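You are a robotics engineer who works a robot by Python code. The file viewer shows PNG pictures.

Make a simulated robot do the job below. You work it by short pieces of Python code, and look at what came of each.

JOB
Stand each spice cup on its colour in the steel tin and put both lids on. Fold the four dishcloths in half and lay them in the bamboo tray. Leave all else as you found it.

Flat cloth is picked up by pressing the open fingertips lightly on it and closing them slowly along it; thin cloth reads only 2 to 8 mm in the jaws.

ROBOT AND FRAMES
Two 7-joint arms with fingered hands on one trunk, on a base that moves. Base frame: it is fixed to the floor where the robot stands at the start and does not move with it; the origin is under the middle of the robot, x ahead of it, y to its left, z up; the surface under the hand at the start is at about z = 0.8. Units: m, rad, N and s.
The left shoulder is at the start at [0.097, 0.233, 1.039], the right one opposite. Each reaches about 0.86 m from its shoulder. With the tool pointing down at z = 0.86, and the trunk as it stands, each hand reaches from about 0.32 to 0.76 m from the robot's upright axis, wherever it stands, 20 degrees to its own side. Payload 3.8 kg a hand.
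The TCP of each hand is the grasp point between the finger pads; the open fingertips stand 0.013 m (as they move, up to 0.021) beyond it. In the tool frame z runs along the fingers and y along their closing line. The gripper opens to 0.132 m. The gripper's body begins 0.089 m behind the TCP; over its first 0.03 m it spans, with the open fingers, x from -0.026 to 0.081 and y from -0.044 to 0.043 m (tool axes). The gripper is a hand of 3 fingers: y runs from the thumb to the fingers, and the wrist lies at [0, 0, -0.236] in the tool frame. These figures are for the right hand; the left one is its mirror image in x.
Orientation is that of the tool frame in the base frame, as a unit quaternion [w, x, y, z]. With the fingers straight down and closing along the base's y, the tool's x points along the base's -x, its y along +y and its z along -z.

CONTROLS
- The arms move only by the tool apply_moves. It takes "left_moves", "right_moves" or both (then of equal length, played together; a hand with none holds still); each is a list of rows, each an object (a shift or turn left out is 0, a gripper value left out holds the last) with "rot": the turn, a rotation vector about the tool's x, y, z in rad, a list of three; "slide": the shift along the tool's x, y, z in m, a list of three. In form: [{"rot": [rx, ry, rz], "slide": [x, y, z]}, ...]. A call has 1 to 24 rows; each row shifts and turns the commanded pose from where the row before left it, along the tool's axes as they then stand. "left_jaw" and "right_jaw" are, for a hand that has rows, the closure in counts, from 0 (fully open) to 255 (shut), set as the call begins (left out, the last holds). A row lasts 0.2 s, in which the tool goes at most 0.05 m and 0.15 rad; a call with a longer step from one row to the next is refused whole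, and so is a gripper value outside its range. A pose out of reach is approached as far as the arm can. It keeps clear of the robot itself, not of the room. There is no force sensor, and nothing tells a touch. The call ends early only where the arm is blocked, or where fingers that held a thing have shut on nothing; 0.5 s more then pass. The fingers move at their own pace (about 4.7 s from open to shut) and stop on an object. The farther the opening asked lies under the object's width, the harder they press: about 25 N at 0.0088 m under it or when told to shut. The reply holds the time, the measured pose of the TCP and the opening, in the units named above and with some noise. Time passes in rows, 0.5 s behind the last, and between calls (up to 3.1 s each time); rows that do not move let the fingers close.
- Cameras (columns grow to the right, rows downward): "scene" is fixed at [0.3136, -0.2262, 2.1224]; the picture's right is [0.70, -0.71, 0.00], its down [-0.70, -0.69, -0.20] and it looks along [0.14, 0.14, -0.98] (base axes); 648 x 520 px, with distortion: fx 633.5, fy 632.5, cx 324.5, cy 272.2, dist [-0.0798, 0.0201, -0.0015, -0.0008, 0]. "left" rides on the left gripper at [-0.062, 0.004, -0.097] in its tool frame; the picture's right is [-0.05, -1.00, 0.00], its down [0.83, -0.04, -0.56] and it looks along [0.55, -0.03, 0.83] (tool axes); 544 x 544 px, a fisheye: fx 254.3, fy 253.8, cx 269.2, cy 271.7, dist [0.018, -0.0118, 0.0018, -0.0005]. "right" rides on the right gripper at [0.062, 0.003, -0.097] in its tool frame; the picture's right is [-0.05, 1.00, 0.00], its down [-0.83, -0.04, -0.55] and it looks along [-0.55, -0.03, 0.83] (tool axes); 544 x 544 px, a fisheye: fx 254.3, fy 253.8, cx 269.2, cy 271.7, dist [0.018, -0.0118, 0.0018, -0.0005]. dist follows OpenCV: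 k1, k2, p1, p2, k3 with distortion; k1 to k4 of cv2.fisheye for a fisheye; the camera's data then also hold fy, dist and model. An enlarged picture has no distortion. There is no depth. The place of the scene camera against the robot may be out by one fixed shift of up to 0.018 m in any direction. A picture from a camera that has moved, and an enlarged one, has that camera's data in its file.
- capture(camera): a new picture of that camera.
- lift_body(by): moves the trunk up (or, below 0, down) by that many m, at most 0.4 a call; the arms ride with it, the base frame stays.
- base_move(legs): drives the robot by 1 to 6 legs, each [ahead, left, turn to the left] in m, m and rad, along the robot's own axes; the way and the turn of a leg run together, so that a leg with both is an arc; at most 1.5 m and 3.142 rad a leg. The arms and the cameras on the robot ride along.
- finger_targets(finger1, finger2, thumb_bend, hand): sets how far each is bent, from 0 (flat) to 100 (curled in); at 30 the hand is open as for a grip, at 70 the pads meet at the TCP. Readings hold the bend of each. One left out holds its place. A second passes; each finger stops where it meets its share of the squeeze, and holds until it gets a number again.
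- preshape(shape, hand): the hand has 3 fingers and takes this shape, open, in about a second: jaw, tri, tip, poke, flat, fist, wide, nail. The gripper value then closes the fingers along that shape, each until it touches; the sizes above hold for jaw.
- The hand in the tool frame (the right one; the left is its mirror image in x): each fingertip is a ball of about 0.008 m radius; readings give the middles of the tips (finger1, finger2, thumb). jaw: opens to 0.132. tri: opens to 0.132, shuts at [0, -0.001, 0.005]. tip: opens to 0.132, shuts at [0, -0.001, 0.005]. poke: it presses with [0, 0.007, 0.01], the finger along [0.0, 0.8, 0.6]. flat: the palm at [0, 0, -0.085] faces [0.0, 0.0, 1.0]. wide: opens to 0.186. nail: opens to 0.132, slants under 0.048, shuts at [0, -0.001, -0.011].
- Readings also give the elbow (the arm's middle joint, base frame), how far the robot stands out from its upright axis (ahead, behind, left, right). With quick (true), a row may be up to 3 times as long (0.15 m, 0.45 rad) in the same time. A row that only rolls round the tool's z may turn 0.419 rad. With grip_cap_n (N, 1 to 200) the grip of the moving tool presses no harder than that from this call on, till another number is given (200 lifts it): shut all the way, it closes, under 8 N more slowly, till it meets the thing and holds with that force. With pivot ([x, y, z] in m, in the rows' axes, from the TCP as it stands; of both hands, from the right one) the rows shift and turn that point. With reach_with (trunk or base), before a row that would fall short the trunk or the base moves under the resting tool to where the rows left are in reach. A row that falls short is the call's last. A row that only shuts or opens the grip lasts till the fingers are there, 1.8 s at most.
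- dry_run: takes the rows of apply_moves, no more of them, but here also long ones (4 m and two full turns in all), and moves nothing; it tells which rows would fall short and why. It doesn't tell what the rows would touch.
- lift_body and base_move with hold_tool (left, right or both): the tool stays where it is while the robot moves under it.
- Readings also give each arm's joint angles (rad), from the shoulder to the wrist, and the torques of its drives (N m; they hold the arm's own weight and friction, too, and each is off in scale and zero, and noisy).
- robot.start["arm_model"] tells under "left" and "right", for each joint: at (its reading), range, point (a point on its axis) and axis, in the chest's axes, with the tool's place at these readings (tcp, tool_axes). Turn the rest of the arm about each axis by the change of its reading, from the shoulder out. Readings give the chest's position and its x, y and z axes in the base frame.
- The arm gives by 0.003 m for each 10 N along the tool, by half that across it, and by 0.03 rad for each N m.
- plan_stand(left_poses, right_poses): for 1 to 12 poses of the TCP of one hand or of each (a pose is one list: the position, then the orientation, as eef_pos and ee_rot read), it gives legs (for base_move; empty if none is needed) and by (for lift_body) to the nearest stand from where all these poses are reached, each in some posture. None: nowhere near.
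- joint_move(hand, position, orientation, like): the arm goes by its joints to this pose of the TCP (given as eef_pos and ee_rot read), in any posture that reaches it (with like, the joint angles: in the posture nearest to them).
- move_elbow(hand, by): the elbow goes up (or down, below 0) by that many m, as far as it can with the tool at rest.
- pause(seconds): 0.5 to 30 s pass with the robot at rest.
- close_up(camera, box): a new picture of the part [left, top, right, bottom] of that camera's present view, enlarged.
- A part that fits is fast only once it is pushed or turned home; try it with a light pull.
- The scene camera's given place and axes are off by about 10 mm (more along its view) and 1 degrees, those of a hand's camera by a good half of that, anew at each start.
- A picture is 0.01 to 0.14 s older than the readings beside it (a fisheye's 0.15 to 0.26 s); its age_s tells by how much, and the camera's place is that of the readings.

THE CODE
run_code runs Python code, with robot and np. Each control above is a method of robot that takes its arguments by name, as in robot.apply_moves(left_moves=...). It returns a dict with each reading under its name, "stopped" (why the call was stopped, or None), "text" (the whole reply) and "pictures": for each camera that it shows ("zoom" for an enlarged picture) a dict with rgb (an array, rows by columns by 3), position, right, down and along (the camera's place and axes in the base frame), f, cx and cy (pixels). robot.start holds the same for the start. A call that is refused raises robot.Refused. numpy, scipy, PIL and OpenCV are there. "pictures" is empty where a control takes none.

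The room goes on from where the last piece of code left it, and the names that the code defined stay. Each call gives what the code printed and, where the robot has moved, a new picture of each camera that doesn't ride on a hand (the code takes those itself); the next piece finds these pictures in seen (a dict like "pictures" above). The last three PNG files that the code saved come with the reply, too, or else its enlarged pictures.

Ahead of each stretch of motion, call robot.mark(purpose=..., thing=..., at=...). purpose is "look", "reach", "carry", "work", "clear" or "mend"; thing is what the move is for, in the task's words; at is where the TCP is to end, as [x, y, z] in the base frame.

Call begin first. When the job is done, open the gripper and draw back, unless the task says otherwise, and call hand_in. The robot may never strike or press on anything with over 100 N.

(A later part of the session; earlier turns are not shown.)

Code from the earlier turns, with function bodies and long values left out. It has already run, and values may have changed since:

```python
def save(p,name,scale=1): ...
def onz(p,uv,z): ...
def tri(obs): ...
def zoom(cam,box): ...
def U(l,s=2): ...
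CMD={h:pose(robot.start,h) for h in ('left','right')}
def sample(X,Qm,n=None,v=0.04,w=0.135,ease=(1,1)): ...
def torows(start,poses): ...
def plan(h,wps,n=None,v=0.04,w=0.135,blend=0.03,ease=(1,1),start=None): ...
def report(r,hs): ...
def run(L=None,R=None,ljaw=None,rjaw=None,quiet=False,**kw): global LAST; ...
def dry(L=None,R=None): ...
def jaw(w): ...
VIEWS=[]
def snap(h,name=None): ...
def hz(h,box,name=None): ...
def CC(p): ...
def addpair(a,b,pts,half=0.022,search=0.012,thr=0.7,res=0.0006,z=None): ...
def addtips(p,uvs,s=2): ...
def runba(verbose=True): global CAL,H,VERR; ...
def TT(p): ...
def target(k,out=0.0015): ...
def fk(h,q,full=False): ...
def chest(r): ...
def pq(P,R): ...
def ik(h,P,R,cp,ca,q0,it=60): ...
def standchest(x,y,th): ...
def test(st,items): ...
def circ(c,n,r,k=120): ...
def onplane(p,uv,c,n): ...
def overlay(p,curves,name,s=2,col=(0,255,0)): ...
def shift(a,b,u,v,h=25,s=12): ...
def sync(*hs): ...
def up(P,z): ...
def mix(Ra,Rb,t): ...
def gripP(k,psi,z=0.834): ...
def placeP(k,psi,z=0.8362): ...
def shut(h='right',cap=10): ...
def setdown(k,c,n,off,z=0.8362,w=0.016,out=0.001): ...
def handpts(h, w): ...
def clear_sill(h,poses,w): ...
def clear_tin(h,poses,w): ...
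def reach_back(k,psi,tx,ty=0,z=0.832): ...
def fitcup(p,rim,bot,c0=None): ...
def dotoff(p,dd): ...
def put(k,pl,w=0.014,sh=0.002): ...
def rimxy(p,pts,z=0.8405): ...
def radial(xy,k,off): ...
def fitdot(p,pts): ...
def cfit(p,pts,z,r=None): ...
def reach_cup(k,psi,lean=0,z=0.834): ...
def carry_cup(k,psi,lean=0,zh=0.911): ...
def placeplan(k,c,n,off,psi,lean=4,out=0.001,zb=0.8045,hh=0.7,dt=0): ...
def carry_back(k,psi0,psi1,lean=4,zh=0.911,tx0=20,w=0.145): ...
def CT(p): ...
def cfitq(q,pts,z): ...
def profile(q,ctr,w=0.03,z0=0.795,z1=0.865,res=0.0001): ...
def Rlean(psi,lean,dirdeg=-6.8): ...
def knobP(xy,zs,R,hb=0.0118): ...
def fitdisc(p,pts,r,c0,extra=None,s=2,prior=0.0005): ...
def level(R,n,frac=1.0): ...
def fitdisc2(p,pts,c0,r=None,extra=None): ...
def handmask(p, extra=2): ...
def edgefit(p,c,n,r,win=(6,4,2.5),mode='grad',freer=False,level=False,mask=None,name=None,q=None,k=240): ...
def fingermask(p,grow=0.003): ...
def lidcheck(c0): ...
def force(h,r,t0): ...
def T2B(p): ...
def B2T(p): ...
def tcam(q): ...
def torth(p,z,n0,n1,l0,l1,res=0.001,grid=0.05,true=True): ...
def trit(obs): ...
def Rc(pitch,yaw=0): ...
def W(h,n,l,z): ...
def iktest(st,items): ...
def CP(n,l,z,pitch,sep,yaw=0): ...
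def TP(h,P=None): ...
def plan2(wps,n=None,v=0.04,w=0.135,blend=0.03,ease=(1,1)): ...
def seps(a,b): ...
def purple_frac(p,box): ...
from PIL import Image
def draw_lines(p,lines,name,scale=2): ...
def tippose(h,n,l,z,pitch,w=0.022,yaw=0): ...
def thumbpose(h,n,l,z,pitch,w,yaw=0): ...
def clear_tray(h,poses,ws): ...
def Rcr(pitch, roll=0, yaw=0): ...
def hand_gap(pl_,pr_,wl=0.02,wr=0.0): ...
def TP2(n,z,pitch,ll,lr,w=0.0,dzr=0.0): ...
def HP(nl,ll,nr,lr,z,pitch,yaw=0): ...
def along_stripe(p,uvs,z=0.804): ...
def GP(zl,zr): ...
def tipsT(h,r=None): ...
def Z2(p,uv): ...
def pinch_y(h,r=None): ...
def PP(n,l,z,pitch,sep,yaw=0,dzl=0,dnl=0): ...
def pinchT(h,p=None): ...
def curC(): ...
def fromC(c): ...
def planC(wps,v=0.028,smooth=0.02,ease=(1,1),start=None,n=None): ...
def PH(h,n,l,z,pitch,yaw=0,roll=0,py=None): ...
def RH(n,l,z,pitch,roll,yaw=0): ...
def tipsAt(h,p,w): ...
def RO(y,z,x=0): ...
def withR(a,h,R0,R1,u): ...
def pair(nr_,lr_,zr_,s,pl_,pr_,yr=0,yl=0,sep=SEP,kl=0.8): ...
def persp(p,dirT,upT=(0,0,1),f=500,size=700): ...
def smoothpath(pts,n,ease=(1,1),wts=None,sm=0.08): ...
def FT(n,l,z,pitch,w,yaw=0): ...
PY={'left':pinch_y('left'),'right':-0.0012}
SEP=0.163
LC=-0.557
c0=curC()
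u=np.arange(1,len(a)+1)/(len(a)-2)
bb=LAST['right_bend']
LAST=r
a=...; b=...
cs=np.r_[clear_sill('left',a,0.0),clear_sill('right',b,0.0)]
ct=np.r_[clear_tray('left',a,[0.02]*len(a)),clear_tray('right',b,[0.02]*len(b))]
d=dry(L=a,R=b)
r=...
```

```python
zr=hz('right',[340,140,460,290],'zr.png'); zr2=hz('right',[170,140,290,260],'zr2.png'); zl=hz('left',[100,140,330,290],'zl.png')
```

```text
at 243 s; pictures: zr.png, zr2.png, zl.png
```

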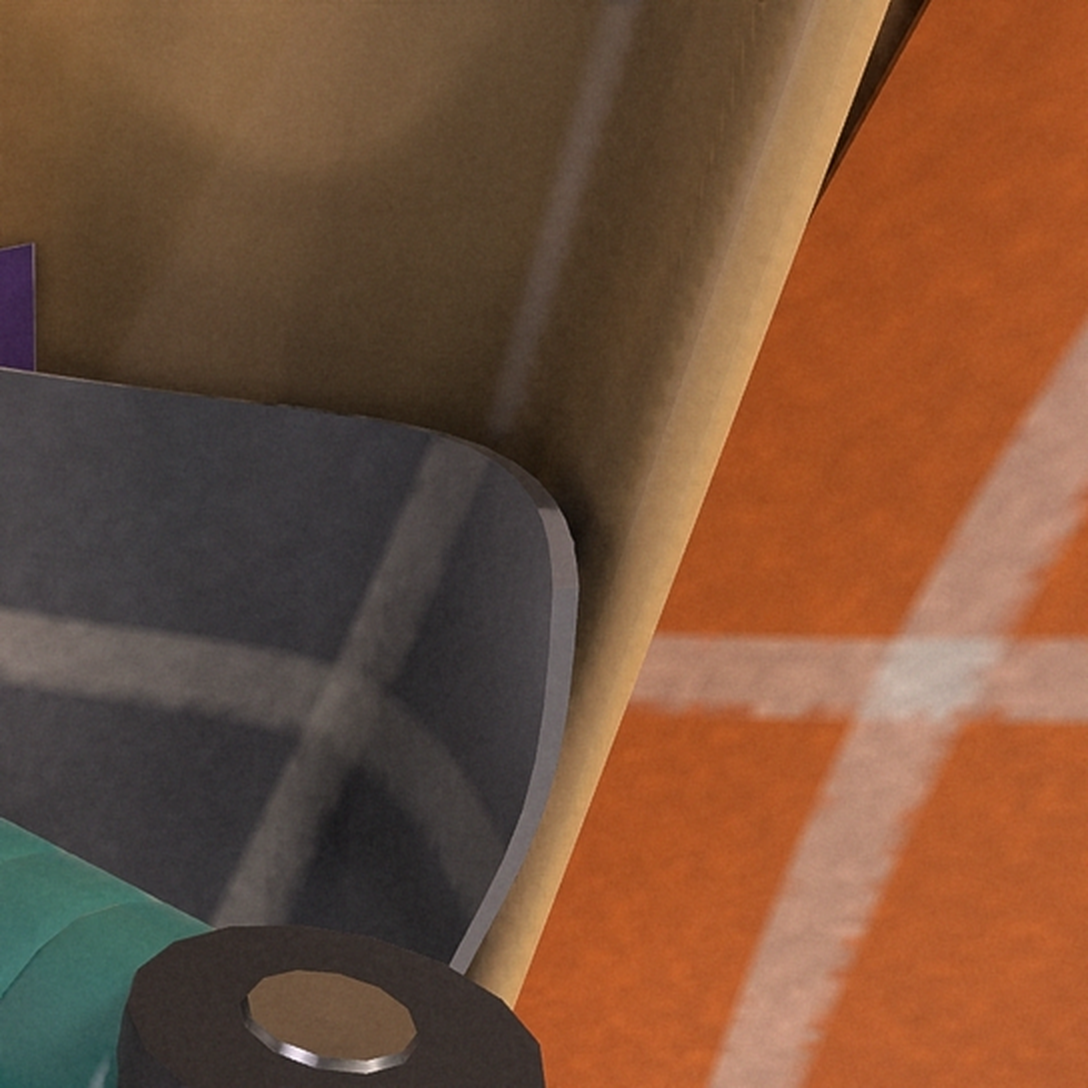

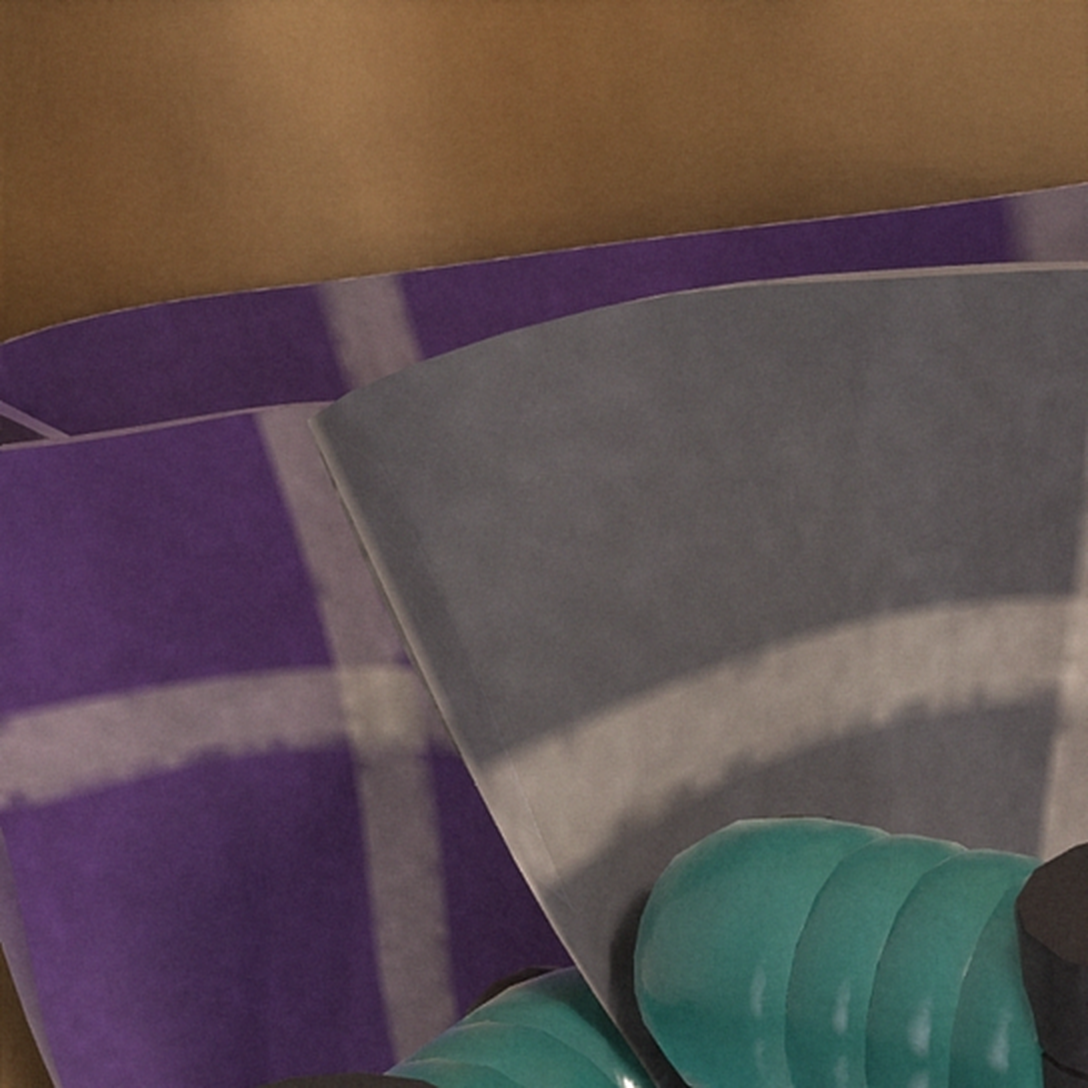

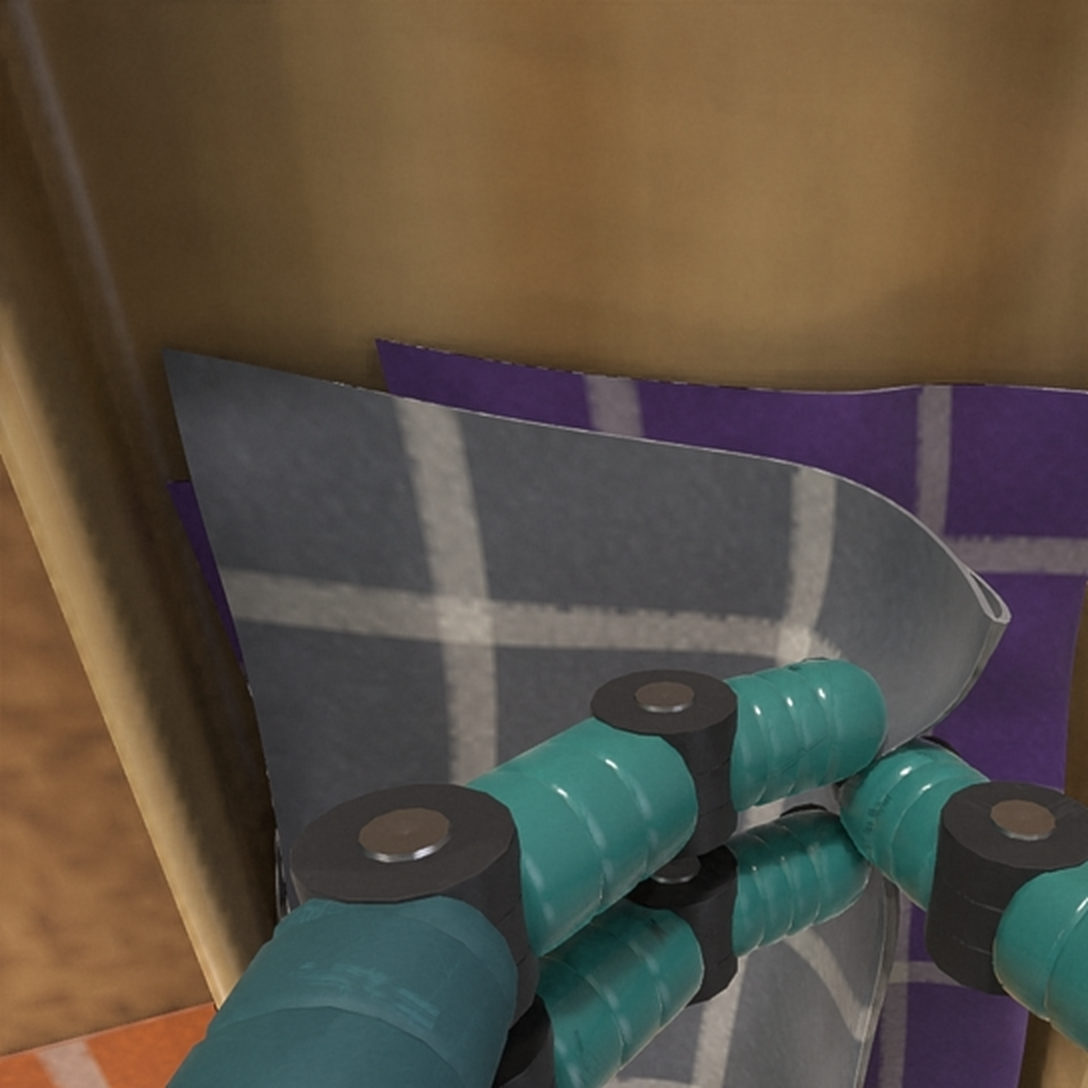

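```python
a,b,C=planC([(0.608,LC,0.846,28,SEP,-0.012)],v=0.008,smooth=0.002,ease=(0,1),n=4)
cs=np.r_[clear_sill('left',a,0.0),clear_sill('right',b,0.0),clear_sill('right',b[-1:],0.02)]; ct=np.r_[clear_tray('left',a,[0.02]*len(a)),clear_tray('right',b,[0.02]*len(b))]
print(len(a),cs,ct.min())
if cs.min()>12 and ct.min()>8:
    r=run(L=a,R=b)
    pl=snap('left','l.png'); pr=snap('right','r.png'); zr=hz('right',[330,130,480,290],'zr.png')
```

```text
4 [33 35 35 36 30 25 22 21 20] 18
4 rows
left pos [ 0.534  -0.5422  0.8382] err [-0.0007  0.0002 -0.0001] rerr [-0.001  0.001  0.   ] w 0.0048 q [2.3, 0.695, -1.681, 1.487, -1.777, 1.176, 1.372]
right pos [ 0.5301 -0.7049  0.8447] err [ 0.0006  0.0009 -0.0006] rerr [ 0.003 -0.001  0.003] w 0.0027 q [2.075, 1.098, -1.447, 1.67, 1.271, -1.229, -2.014]
t 244.3 stopped None chest [-0.0606, -0.4773, 1.0299]
at 244 s; pictures: scene, l.png, r.png, zr.png
```

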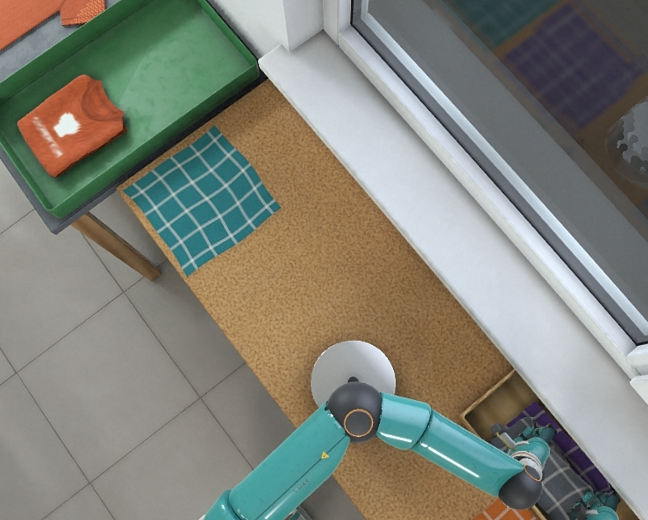

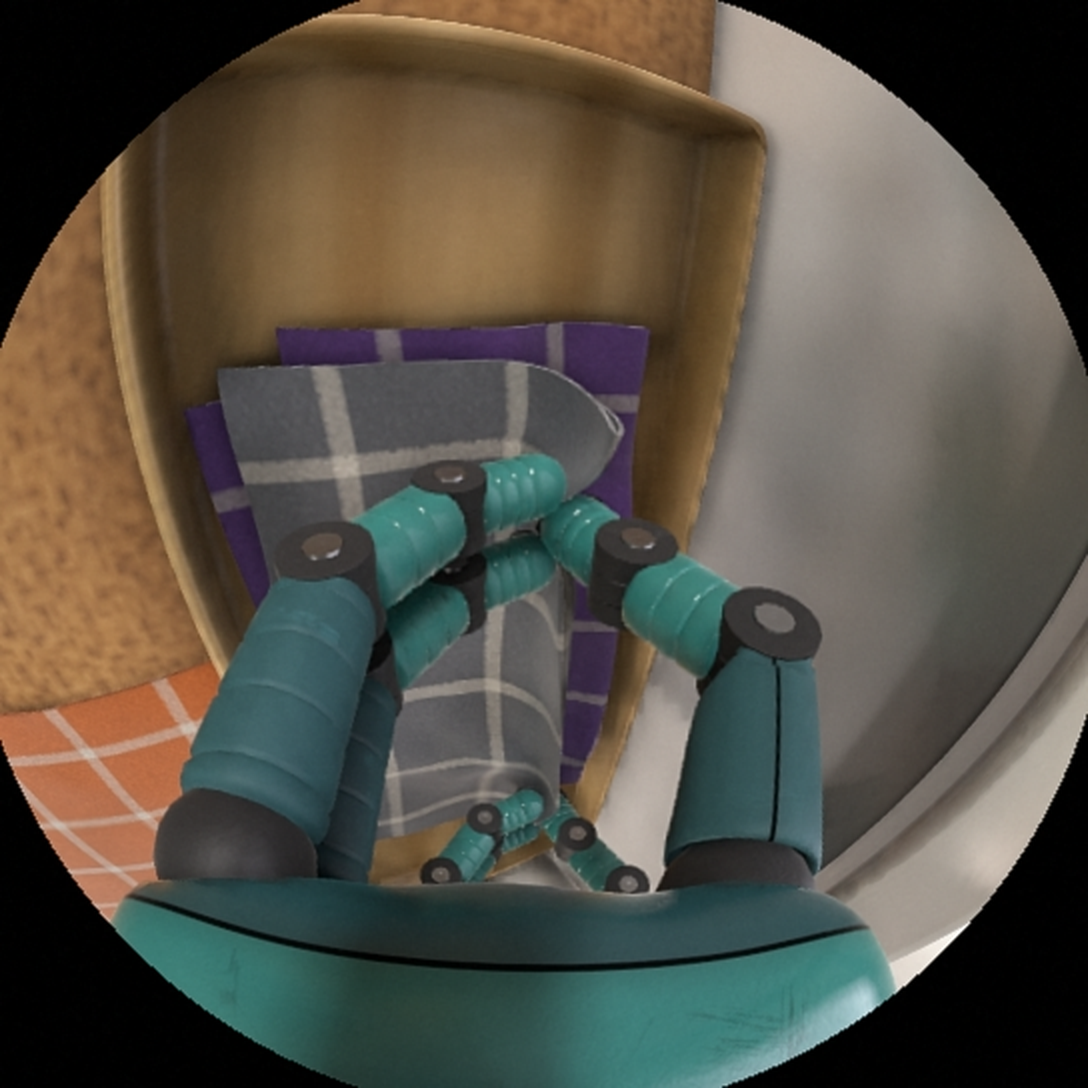

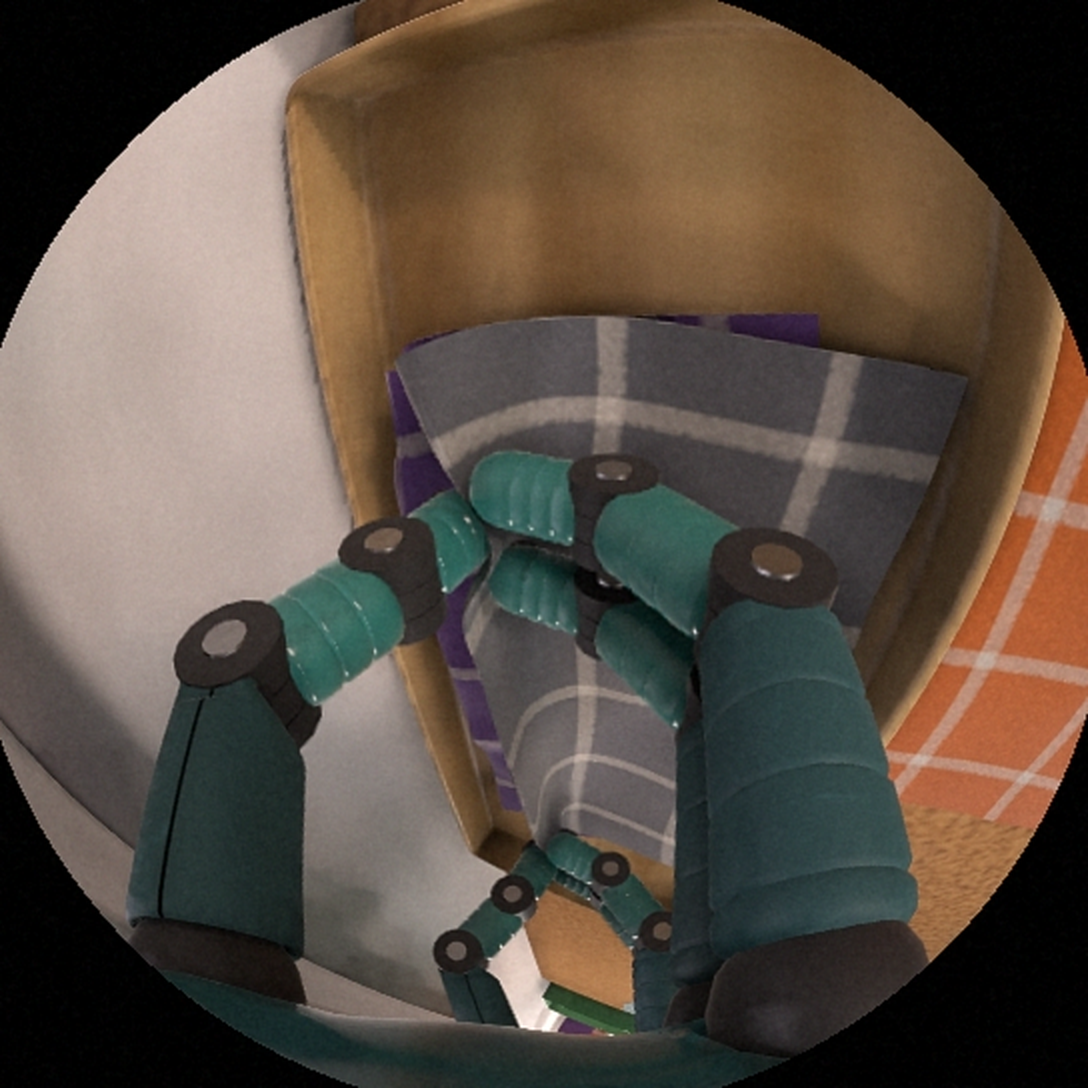

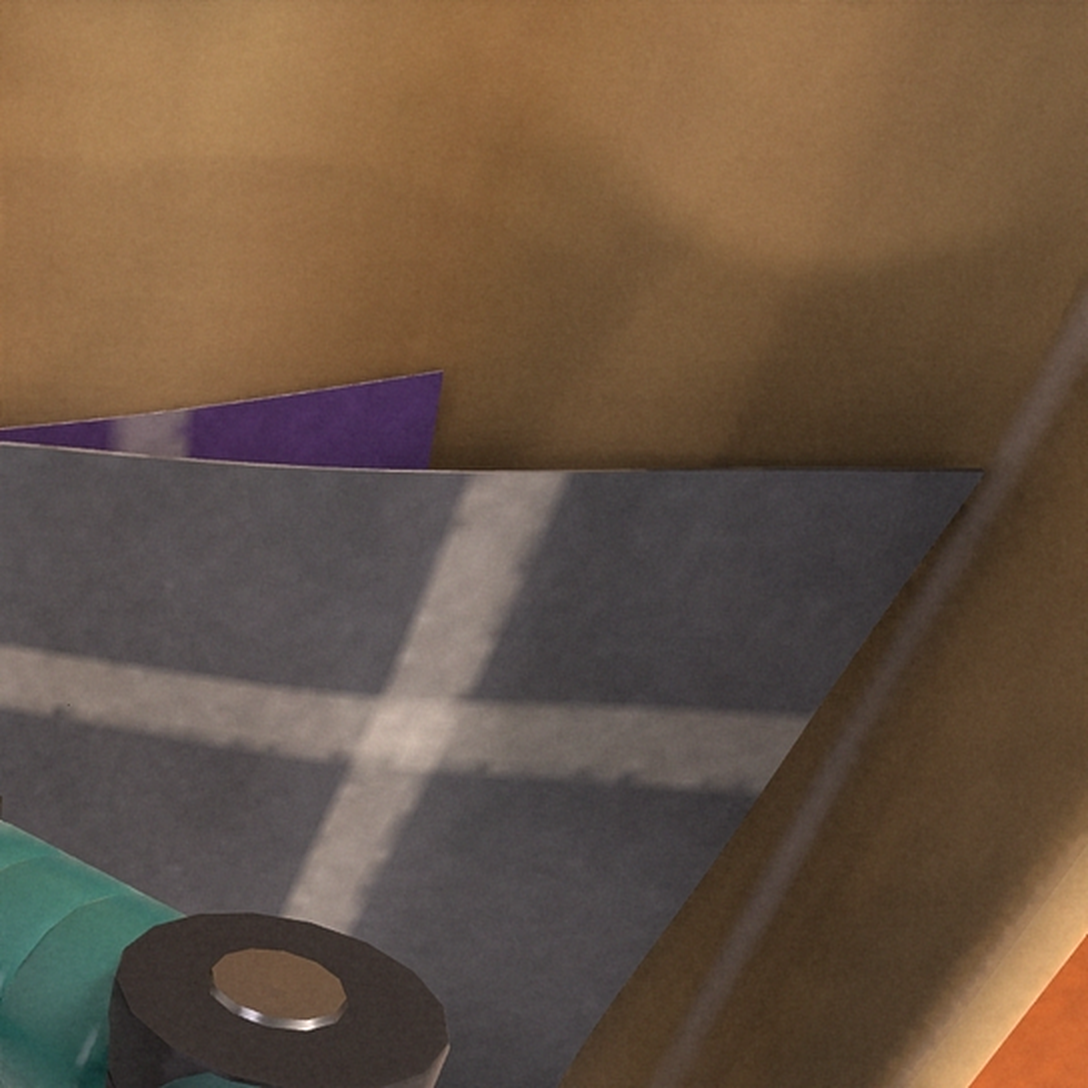

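```python
a,b,C=planC([(0.616,LC,0.847,32,SEP,-0.008)],n=3,smooth=0.001,ease=(0,0))
cs=np.r_[clear_sill('left',a,0.02),clear_sill('right',b,0.02)]; print(cs)
if cs.min()>12:
    robot.mark(purpose='clear',thing='grey dishcloth',at=a[-1][0].round(3).tolist())
    r=run(L=a,R=b,ljaw=jaw(0.020),rjaw=jaw(0.020))
    pl=snap('left','l.png'); pr=snap('right','r.png')
    zs=zoom('scene',[470,400,630,520]); zs['hand']='scene'; save(zs,'zs.png',1.5)
```

```text
[34 32 31 20 19 19]
3 rows
left pos [ 0.5444 -0.5441  0.8388] err [-0.0006 -0.0005  0.0001] rerr [-0.004  0.002 -0.002] w 0.0202 q [2.299, 0.695, -1.698, 1.503, -1.861, 1.15, 1.426]
right pos [ 0.5362 -0.7061  0.8455] err [ 0.0006  0.0004 -0.0006] rerr [0.    0.003 0.001] w 0.0223 q [2.065, 1.107, -1.452, 1.705, 1.187, -1.201, -1.96]
t 245.3 stopped None chest [-0.0605, -0.4773, 1.0299]
at 245 s; pictures: scene, l.png, r.png, zs.png
```

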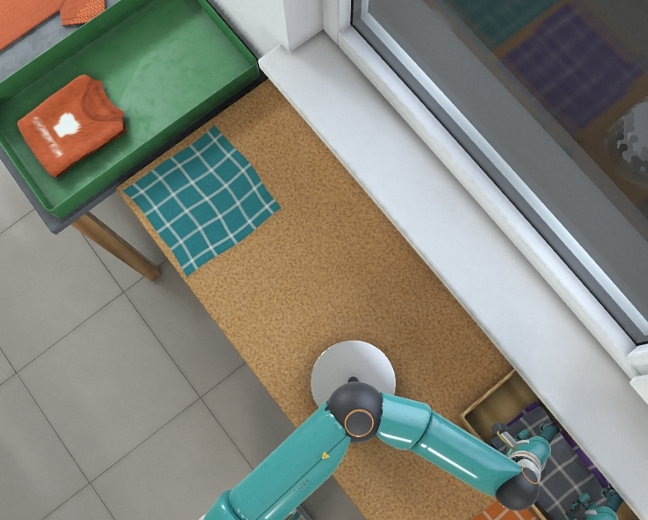

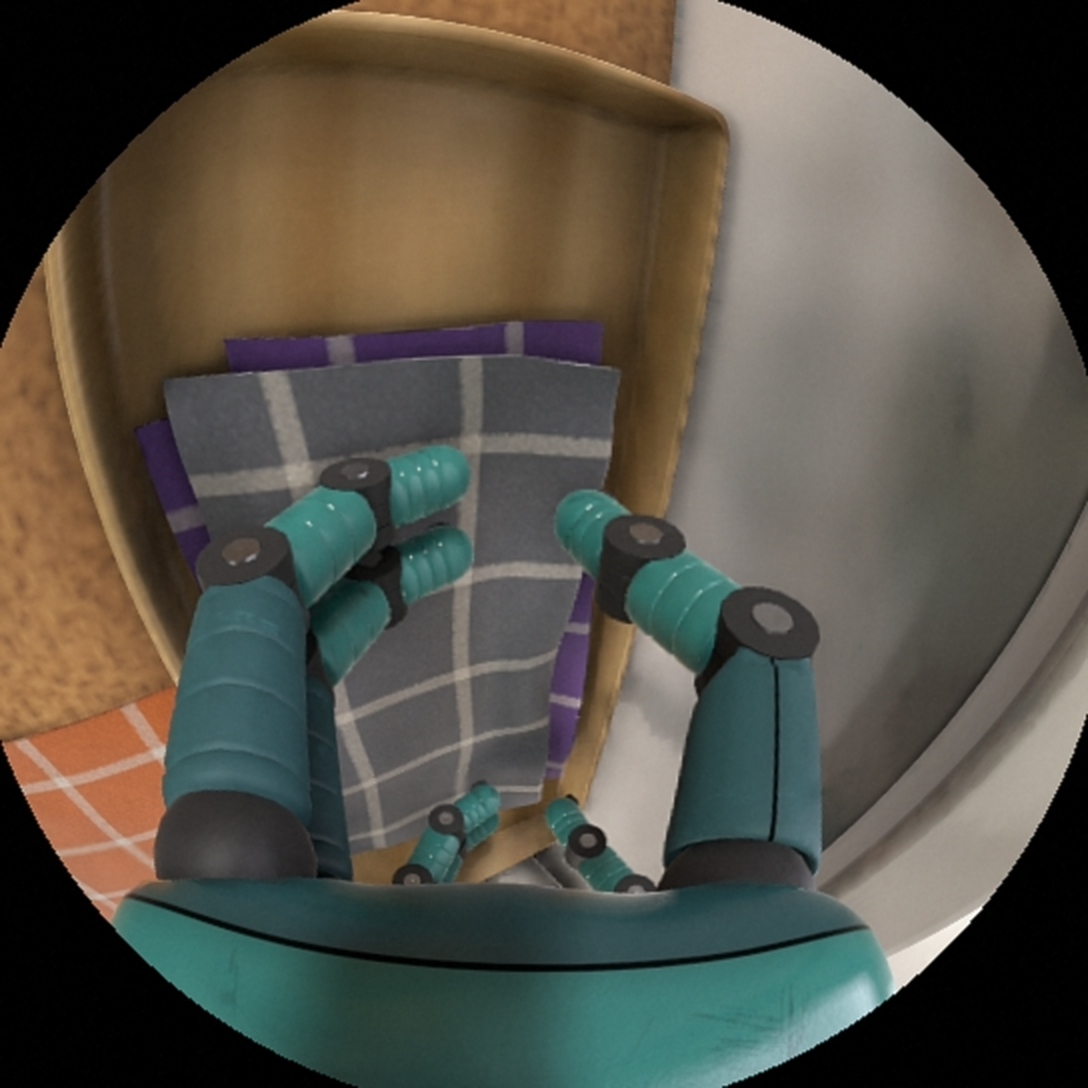

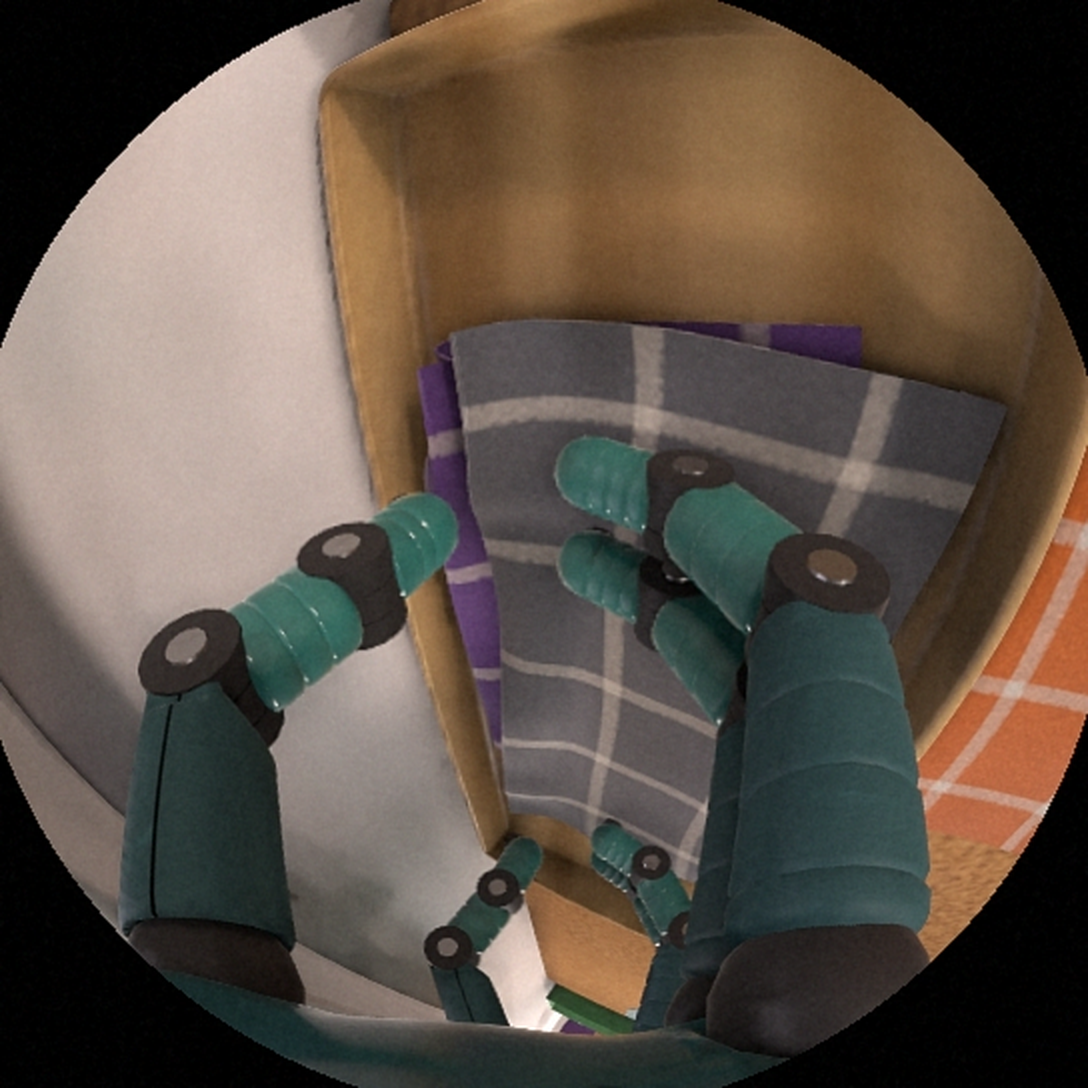

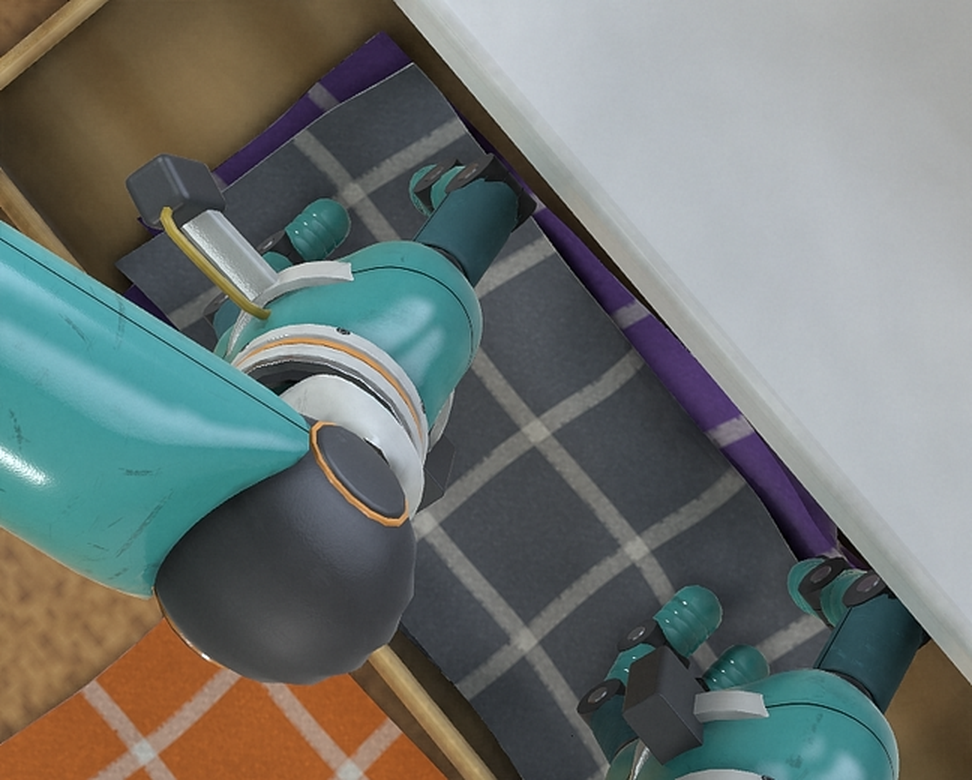

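```python
for a_,b_ in zip([(612,447),(580,571),(555,660),(549,719),(543,790)],[(503,795),(503,743),(500,657),(487,548),(464,418)]):
    X,e=tri([(tcam(CT(pl)),U([a_])),(tcam(CT(pr)),U([b_]))]); print(X.round(4),np.round(e,4))
print(onz(tcam(CT(pl)),U([(165,380)]),0.816).round(4),onz(tcam(CT(pr)),U([(1007,406)]),0.812).round(4))
ids=[i for i,v in enumerate(VIEWS) if v['hand']=='right' and v['position'][2]>1.0][-4:]; print(ids)
Image.fromarray(np.hstack([torth(VIEWS[i],0.804,0.22,0.55,-0.82,-0.48,res=0.0006) for i in (116,ids[-1])])).save('o.png')
```

```text
[ 0.6472 -0.4649  0.8286] [0.0029 0.0029]
[ 0.6438 -0.5116  0.8253] [0.0026 0.0026]
[ 0.6429 -0.5613  0.8192] [0.0027 0.0027]
[ 0.6452 -0.6072  0.8163] [0.0019 0.0019]
[ 0.6383 -0.6551  0.8273] [0.0015 0.0015]
[[ 0.5324 -0.4307  0.816 ]] [[ 0.5213 -0.6766  0.812 ]]
[116, 118, 128, 130]
at 245 s; pictures: o.png
```

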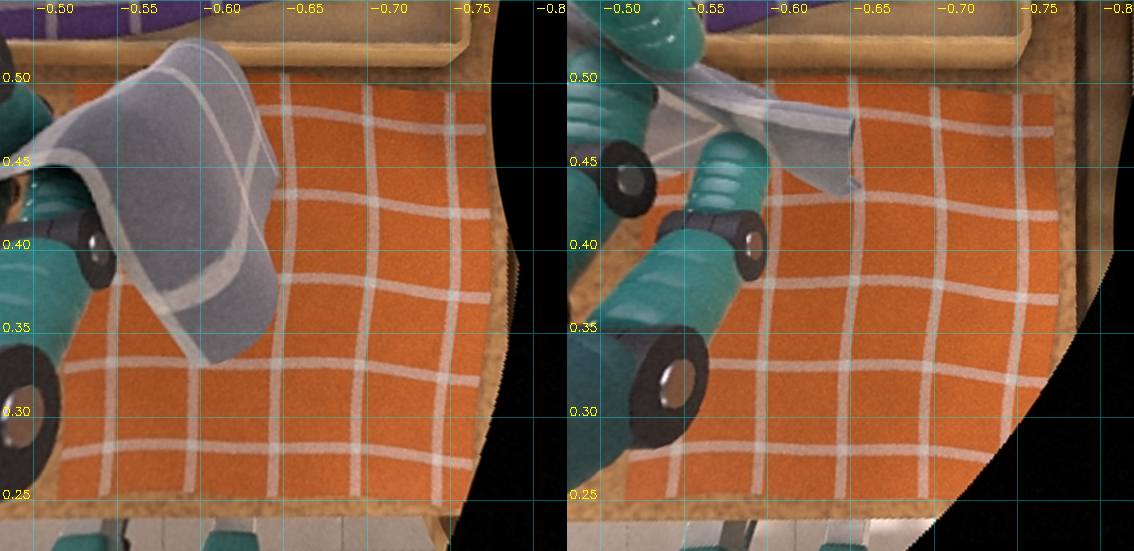

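```python
PY={'left':0,'right':0}
def HP2(nl,ll,nr,lr,z,pitch,yl=0,yr=0): return (W('left',nl,ll,z),Rc(pitch,yl)),(W('right',nr,lr,z),Rc(pitch,yr))
print(TP('left'),TP('right'))
wps=[HP2(0.585,-0.480,0.592,-0.643,0.866,30),HP2(0.53,-0.505,0.53,-0.667,0.888,22),HP2(0.43,-0.555,0.425,-0.716,0.885,6,0,-3),HP2(0.378,-0.567,0.371,-0.728,0.865,-1.6,0,-4),HP2(0.377,-0.567,0.370,-0.728,0.836,-1.6,0,-4)]
a,b=plan2(wps,v=0.036,blend=0.025)
cs=np.r_[clear_sill('left',a,0.036),clear_sill('right',b,0.036)]; ct=np.r_[clear_tray('left',a,[0.036]*len(a)),clear_tray('right',b,[0.036]*len(b))]
print(len(a),cs.min(),ct.min(),min(hand_gap(x,y,0.036,0.036) for x,y in zip(a,b))); d=dry(L=a,R=b)
if 'every row' in d['text'] and cs.min()>=14 and ct.min()>10:
    robot.mark(purpose='reach',thing='orange dishcloth',at=a[-1][0].round(3).tolist())
    r=run(L=a,R=b,ljaw=jaw(0.036),rjaw=jaw(0.036))
    T0={h:np.array(r[h+'_joint torques']) for h in ('left','right')}
    pl=snap('left','l.png'); pr=snap('right','r.png')
    zs=zoom('scene',[470,400,630,520]); zs['hand']='scene'; save(zs,'zs.png',1.5)
```

```text
[ 0.60356192 -0.4755      0.8417273 ] [ 0.61656541 -0.6385      0.84485383]
10 16 25 0.06147502930332485
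every row is in reach
left fingertips at the last pose, as now bent (base frame): [[0.291, -0.593, 0.829], [0.288, -0.617, 0.829], [0.328, -0.61, 0.829]]
right fingertips at the last pose, as now bent (base frame): [[0.26, -0.774, 0.833], [0.265, -0.751, 0.833], [0.3, -0.77, 0.833]]
10 rows
left pos [ 0.3086 -0.6074  0.8325] err [-0.0006  0.0002 -0.0005] rerr [-0.003 -0.001 -0.004] w 0.0356 q [2.323, 0.518, -1.524, 1.628, -1.304, 1.391, 1.56]
right pos [ 0.2808 -0.7662  0.837 ] err [ 0.0006 -0.     -0.0002] rerr [-0.003  0.001  0.004] w 0.0364 q [2.058, 1.555, -1.429, 2.206, 1.775, -1.45, -1.97]
t 247.8 stopped None chest [-0.0607, -0.4769, 1.0306]
at 248 s; pictures: scene, l.png, r.png, zs.png
```

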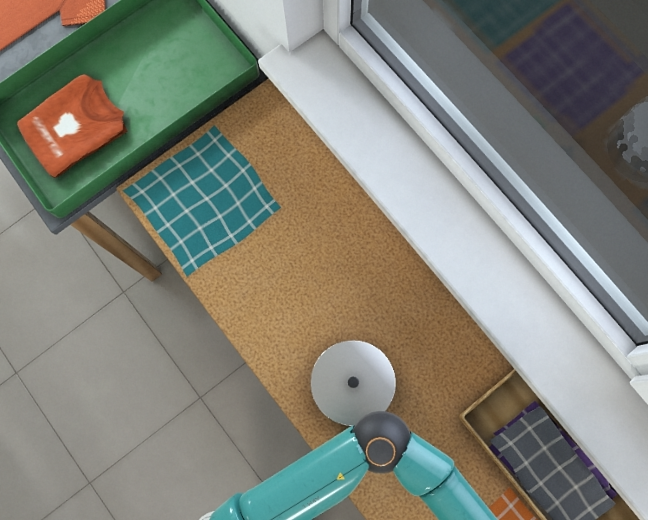

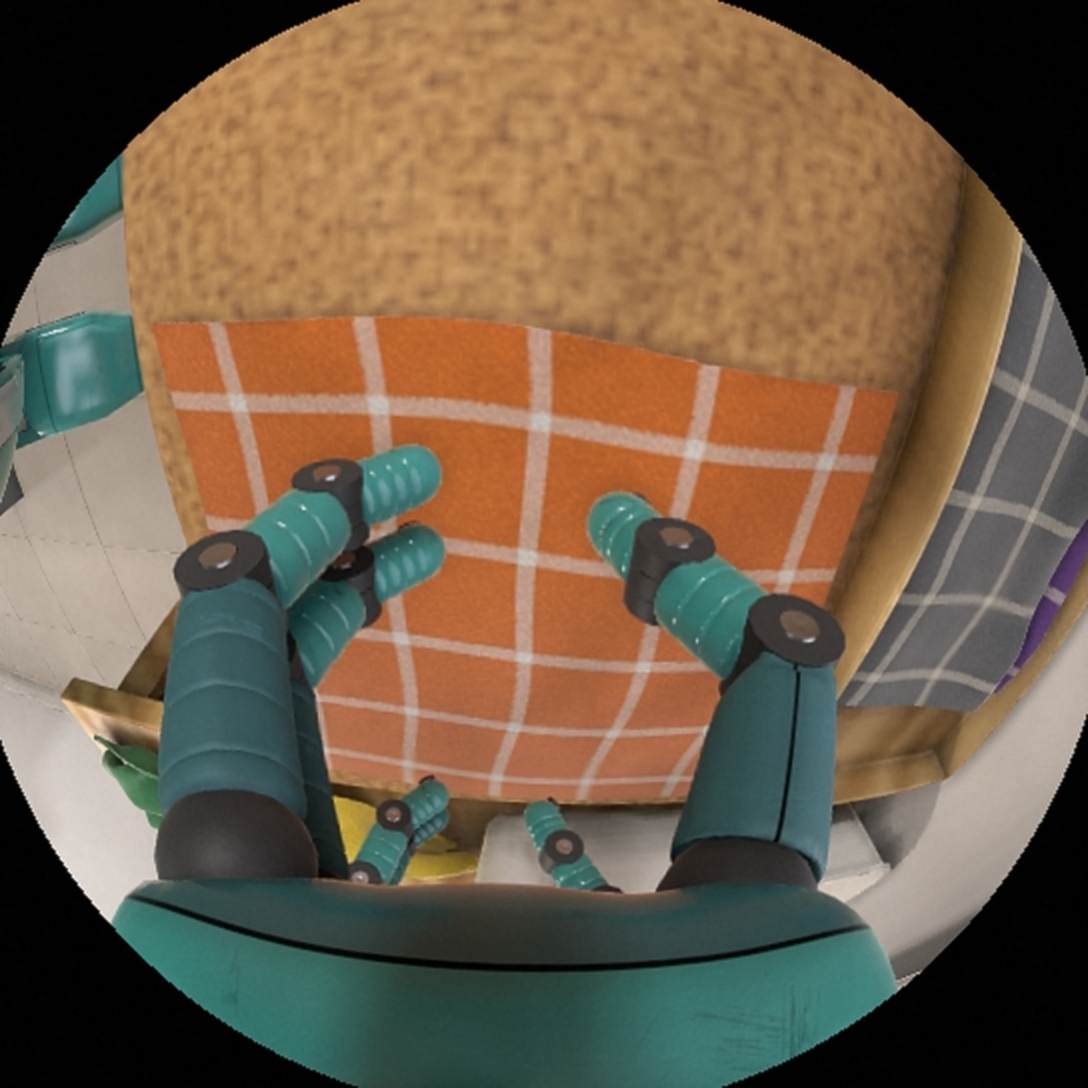

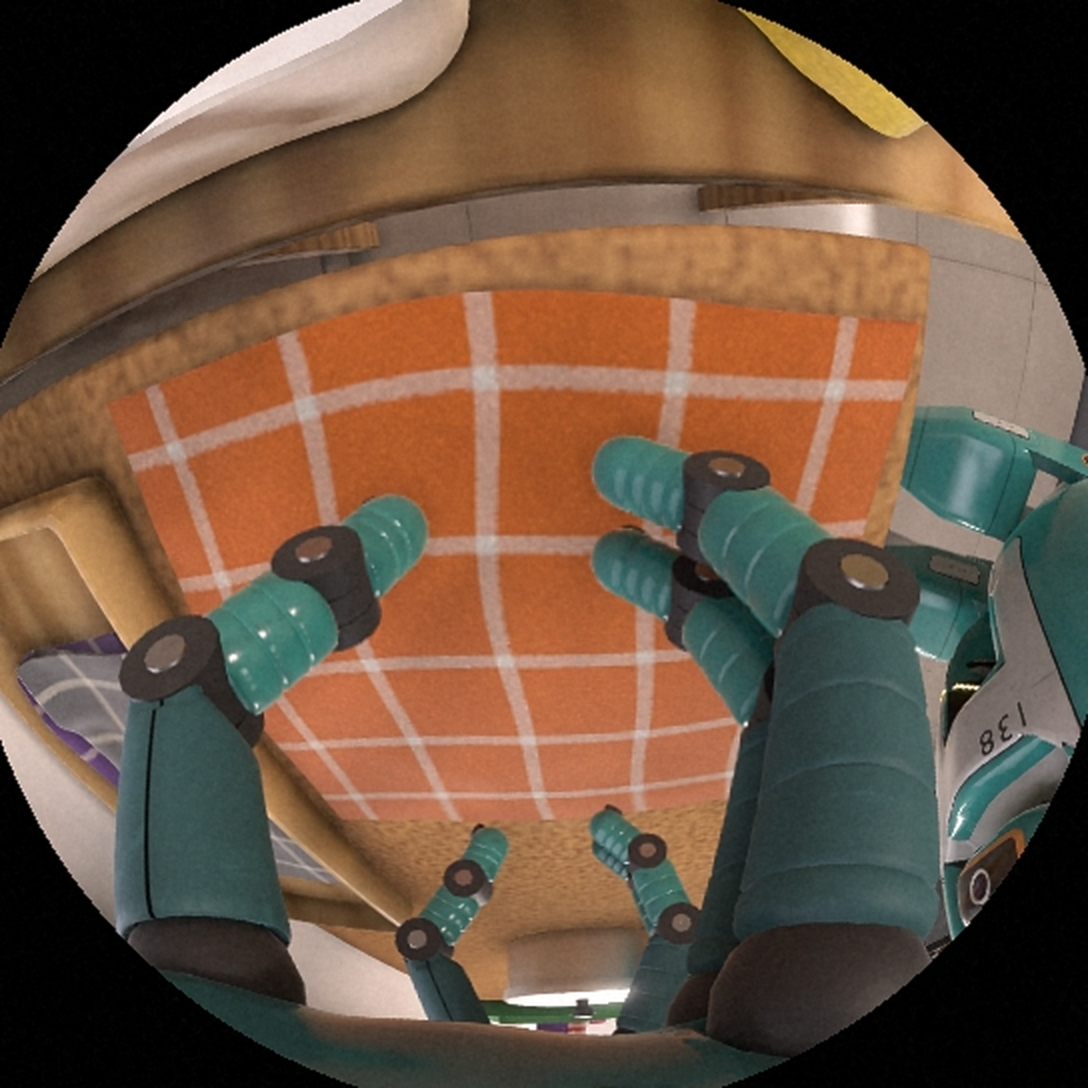

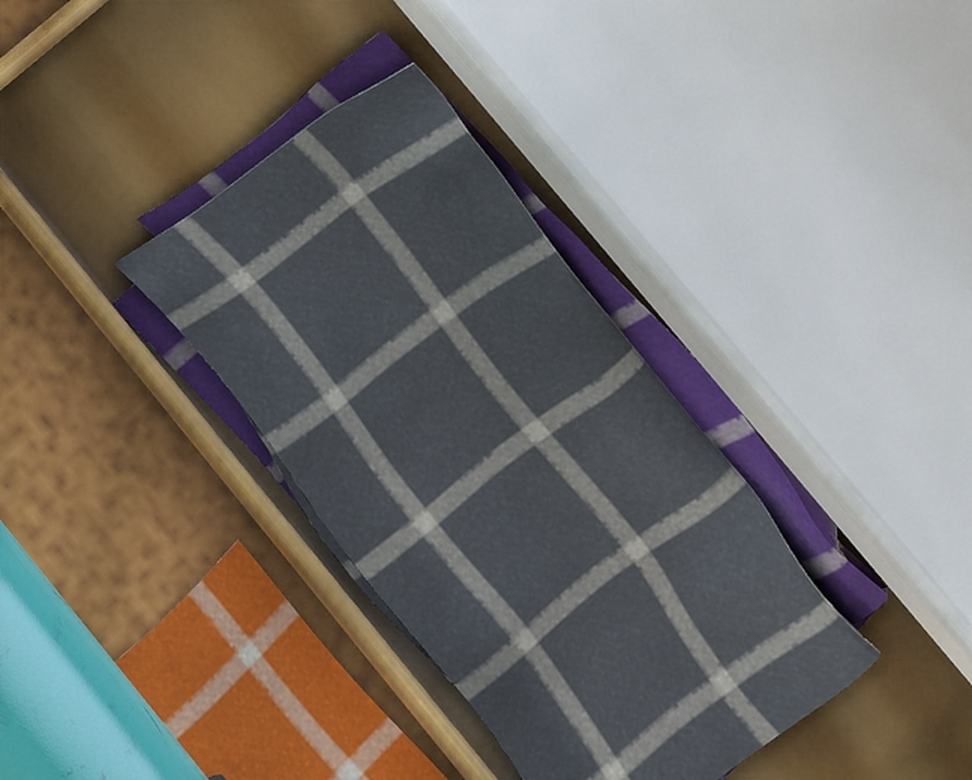

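```python
ml=along_stripe(pl,[(174,400),(236,403),(377,407),(539,421),(694,449),(826,462),(874,463)],z=0.801)
mr=along_stripe(pr,[(906,389),(836,389),(676,383),(483,378),(306,408),(176,450),(132,463)],z=0.805)
for p,uvs,z in ((pl,[(540,327),(539,421),(528,557),(524,657)],0.801),(pr,[(478,292),(483,378),(486,545),(505,662)],0.805)):
    print(p['hand'],onz(tcam(CC(p)),U(uvs),z)[:,:2].round(4).tolist())
```

```text
left n [0.26   0.2864 0.3351 0.3827 0.4297 0.4765 0.4964] l [-0.5423 -0.5447 -0.5468 -0.5492 -0.5539 -0.5528 -0.5505] gaps [26.4 48.8 47.7 47.2 46.9 20. ] len 0.2369
  mid n 0.3783  stripe-mid 0.0044  tips [[0.3523, -0.5549, 0.8286], [0.3526, -0.5788, 0.8276], [0.4048, -0.5674, 0.8277]]  tipmid 0.3786  TCP [ 0.3783 -0.5666  0.8325]
right n [0.2481 0.2752 0.324  0.3724 0.4207 0.4692 0.4903] l [-0.7427 -0.7429 -0.7467 -0.7535 -0.7543 -0.7519 -0.752 ] gaps [27.2 48.9 49.  48.2 48.6 21.1] len 0.2429
  mid n 0.3689  stripe-mid 0.0035  tips [[0.3418, -0.7383, 0.8329], [0.3439, -0.714, 0.8331], [0.396, -0.7291, 0.8325]]  tipmid 0.3694  TCP [ 0.3695 -0.7276  0.837 ]
left [[0.3813, -0.522], [0.3827, -0.5492], [0.382, -0.597], [0.3828, -0.6452]]
right [[0.3703, -0.7751], [0.3724, -0.7535], [0.3802, -0.7041], [0.3828, -0.6536]]
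at 248 s; pictures: none, as the robot has not moved
```

```python
nl,nr=0.3768,0.373
def GP(zl,zr): return (W('left',nl,-0.567,zl),Rc(-1.5)),(W('right',nr,-0.728,zr),Rc(-1.5,-6))
rows=[GP(0.825,0.825),GP(0.817,0.817),GP(0.8140,0.8140),GP(0.8132,0.8132)]
robot.mark(purpose='reach',thing='orange dishcloth',at=rows[-1][0][0].round(3).tolist())
r=run(L=[x[0] for x in rows],R=[x[1] for x in rows])
for h in ('left','right'): print(h,force(h,r,T0[h]),r[h+'_fingertips'],tipsT(h).round(4).tolist())
pl=snap('left'); pr=snap('right')
zl=hz('left',[190,350,320,450],'zl.png'); zr=hz('right',[200,370,350,480],'zr.png')
```

```text
4 rows
left pos [ 0.3085 -0.6073  0.8111] err [-0.0005  0.0003  0.0009] rerr [-0.006  0.001 -0.004] w 0.0357 q [2.311, 0.508, -1.566, 1.635, -1.323, 1.342, 1.566]
right pos [ 0.2838 -0.7667  0.8159] err [ 0.0006 -0.0002  0.0015] rerr [-0.003 -0.     0.004] w 0.0356 q [2.018, 1.541, -1.445, 2.203, 1.728, -1.412, -1.932]
t 249.1 stopped None chest [-0.0605, -0.4769, 1.0292]
left [-0.9  0.7 -0.5] [[-0.0116, 0.026, 0.0046], [0.0123, 0.0256, 0.0056], [0.0007, -0.0266, 0.0041]] [[0.3522, -0.5548, 0.8071], [0.3524, -0.5787, 0.8063], [0.4047, -0.5673, 0.8063]]
right [-0.3  0.7 -0.7] [[0.0125, 0.0269, 0.0049], [-0.0119, 0.0264, 0.0046], [0.0002, -0.0258, 0.004]] [[0.3444, -0.7374, 0.8117], [0.3474, -0.7132, 0.8119], [0.3981, -0.7305, 0.8112]]
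at 249 s; pictures: scene, zl.png, zr.png
```

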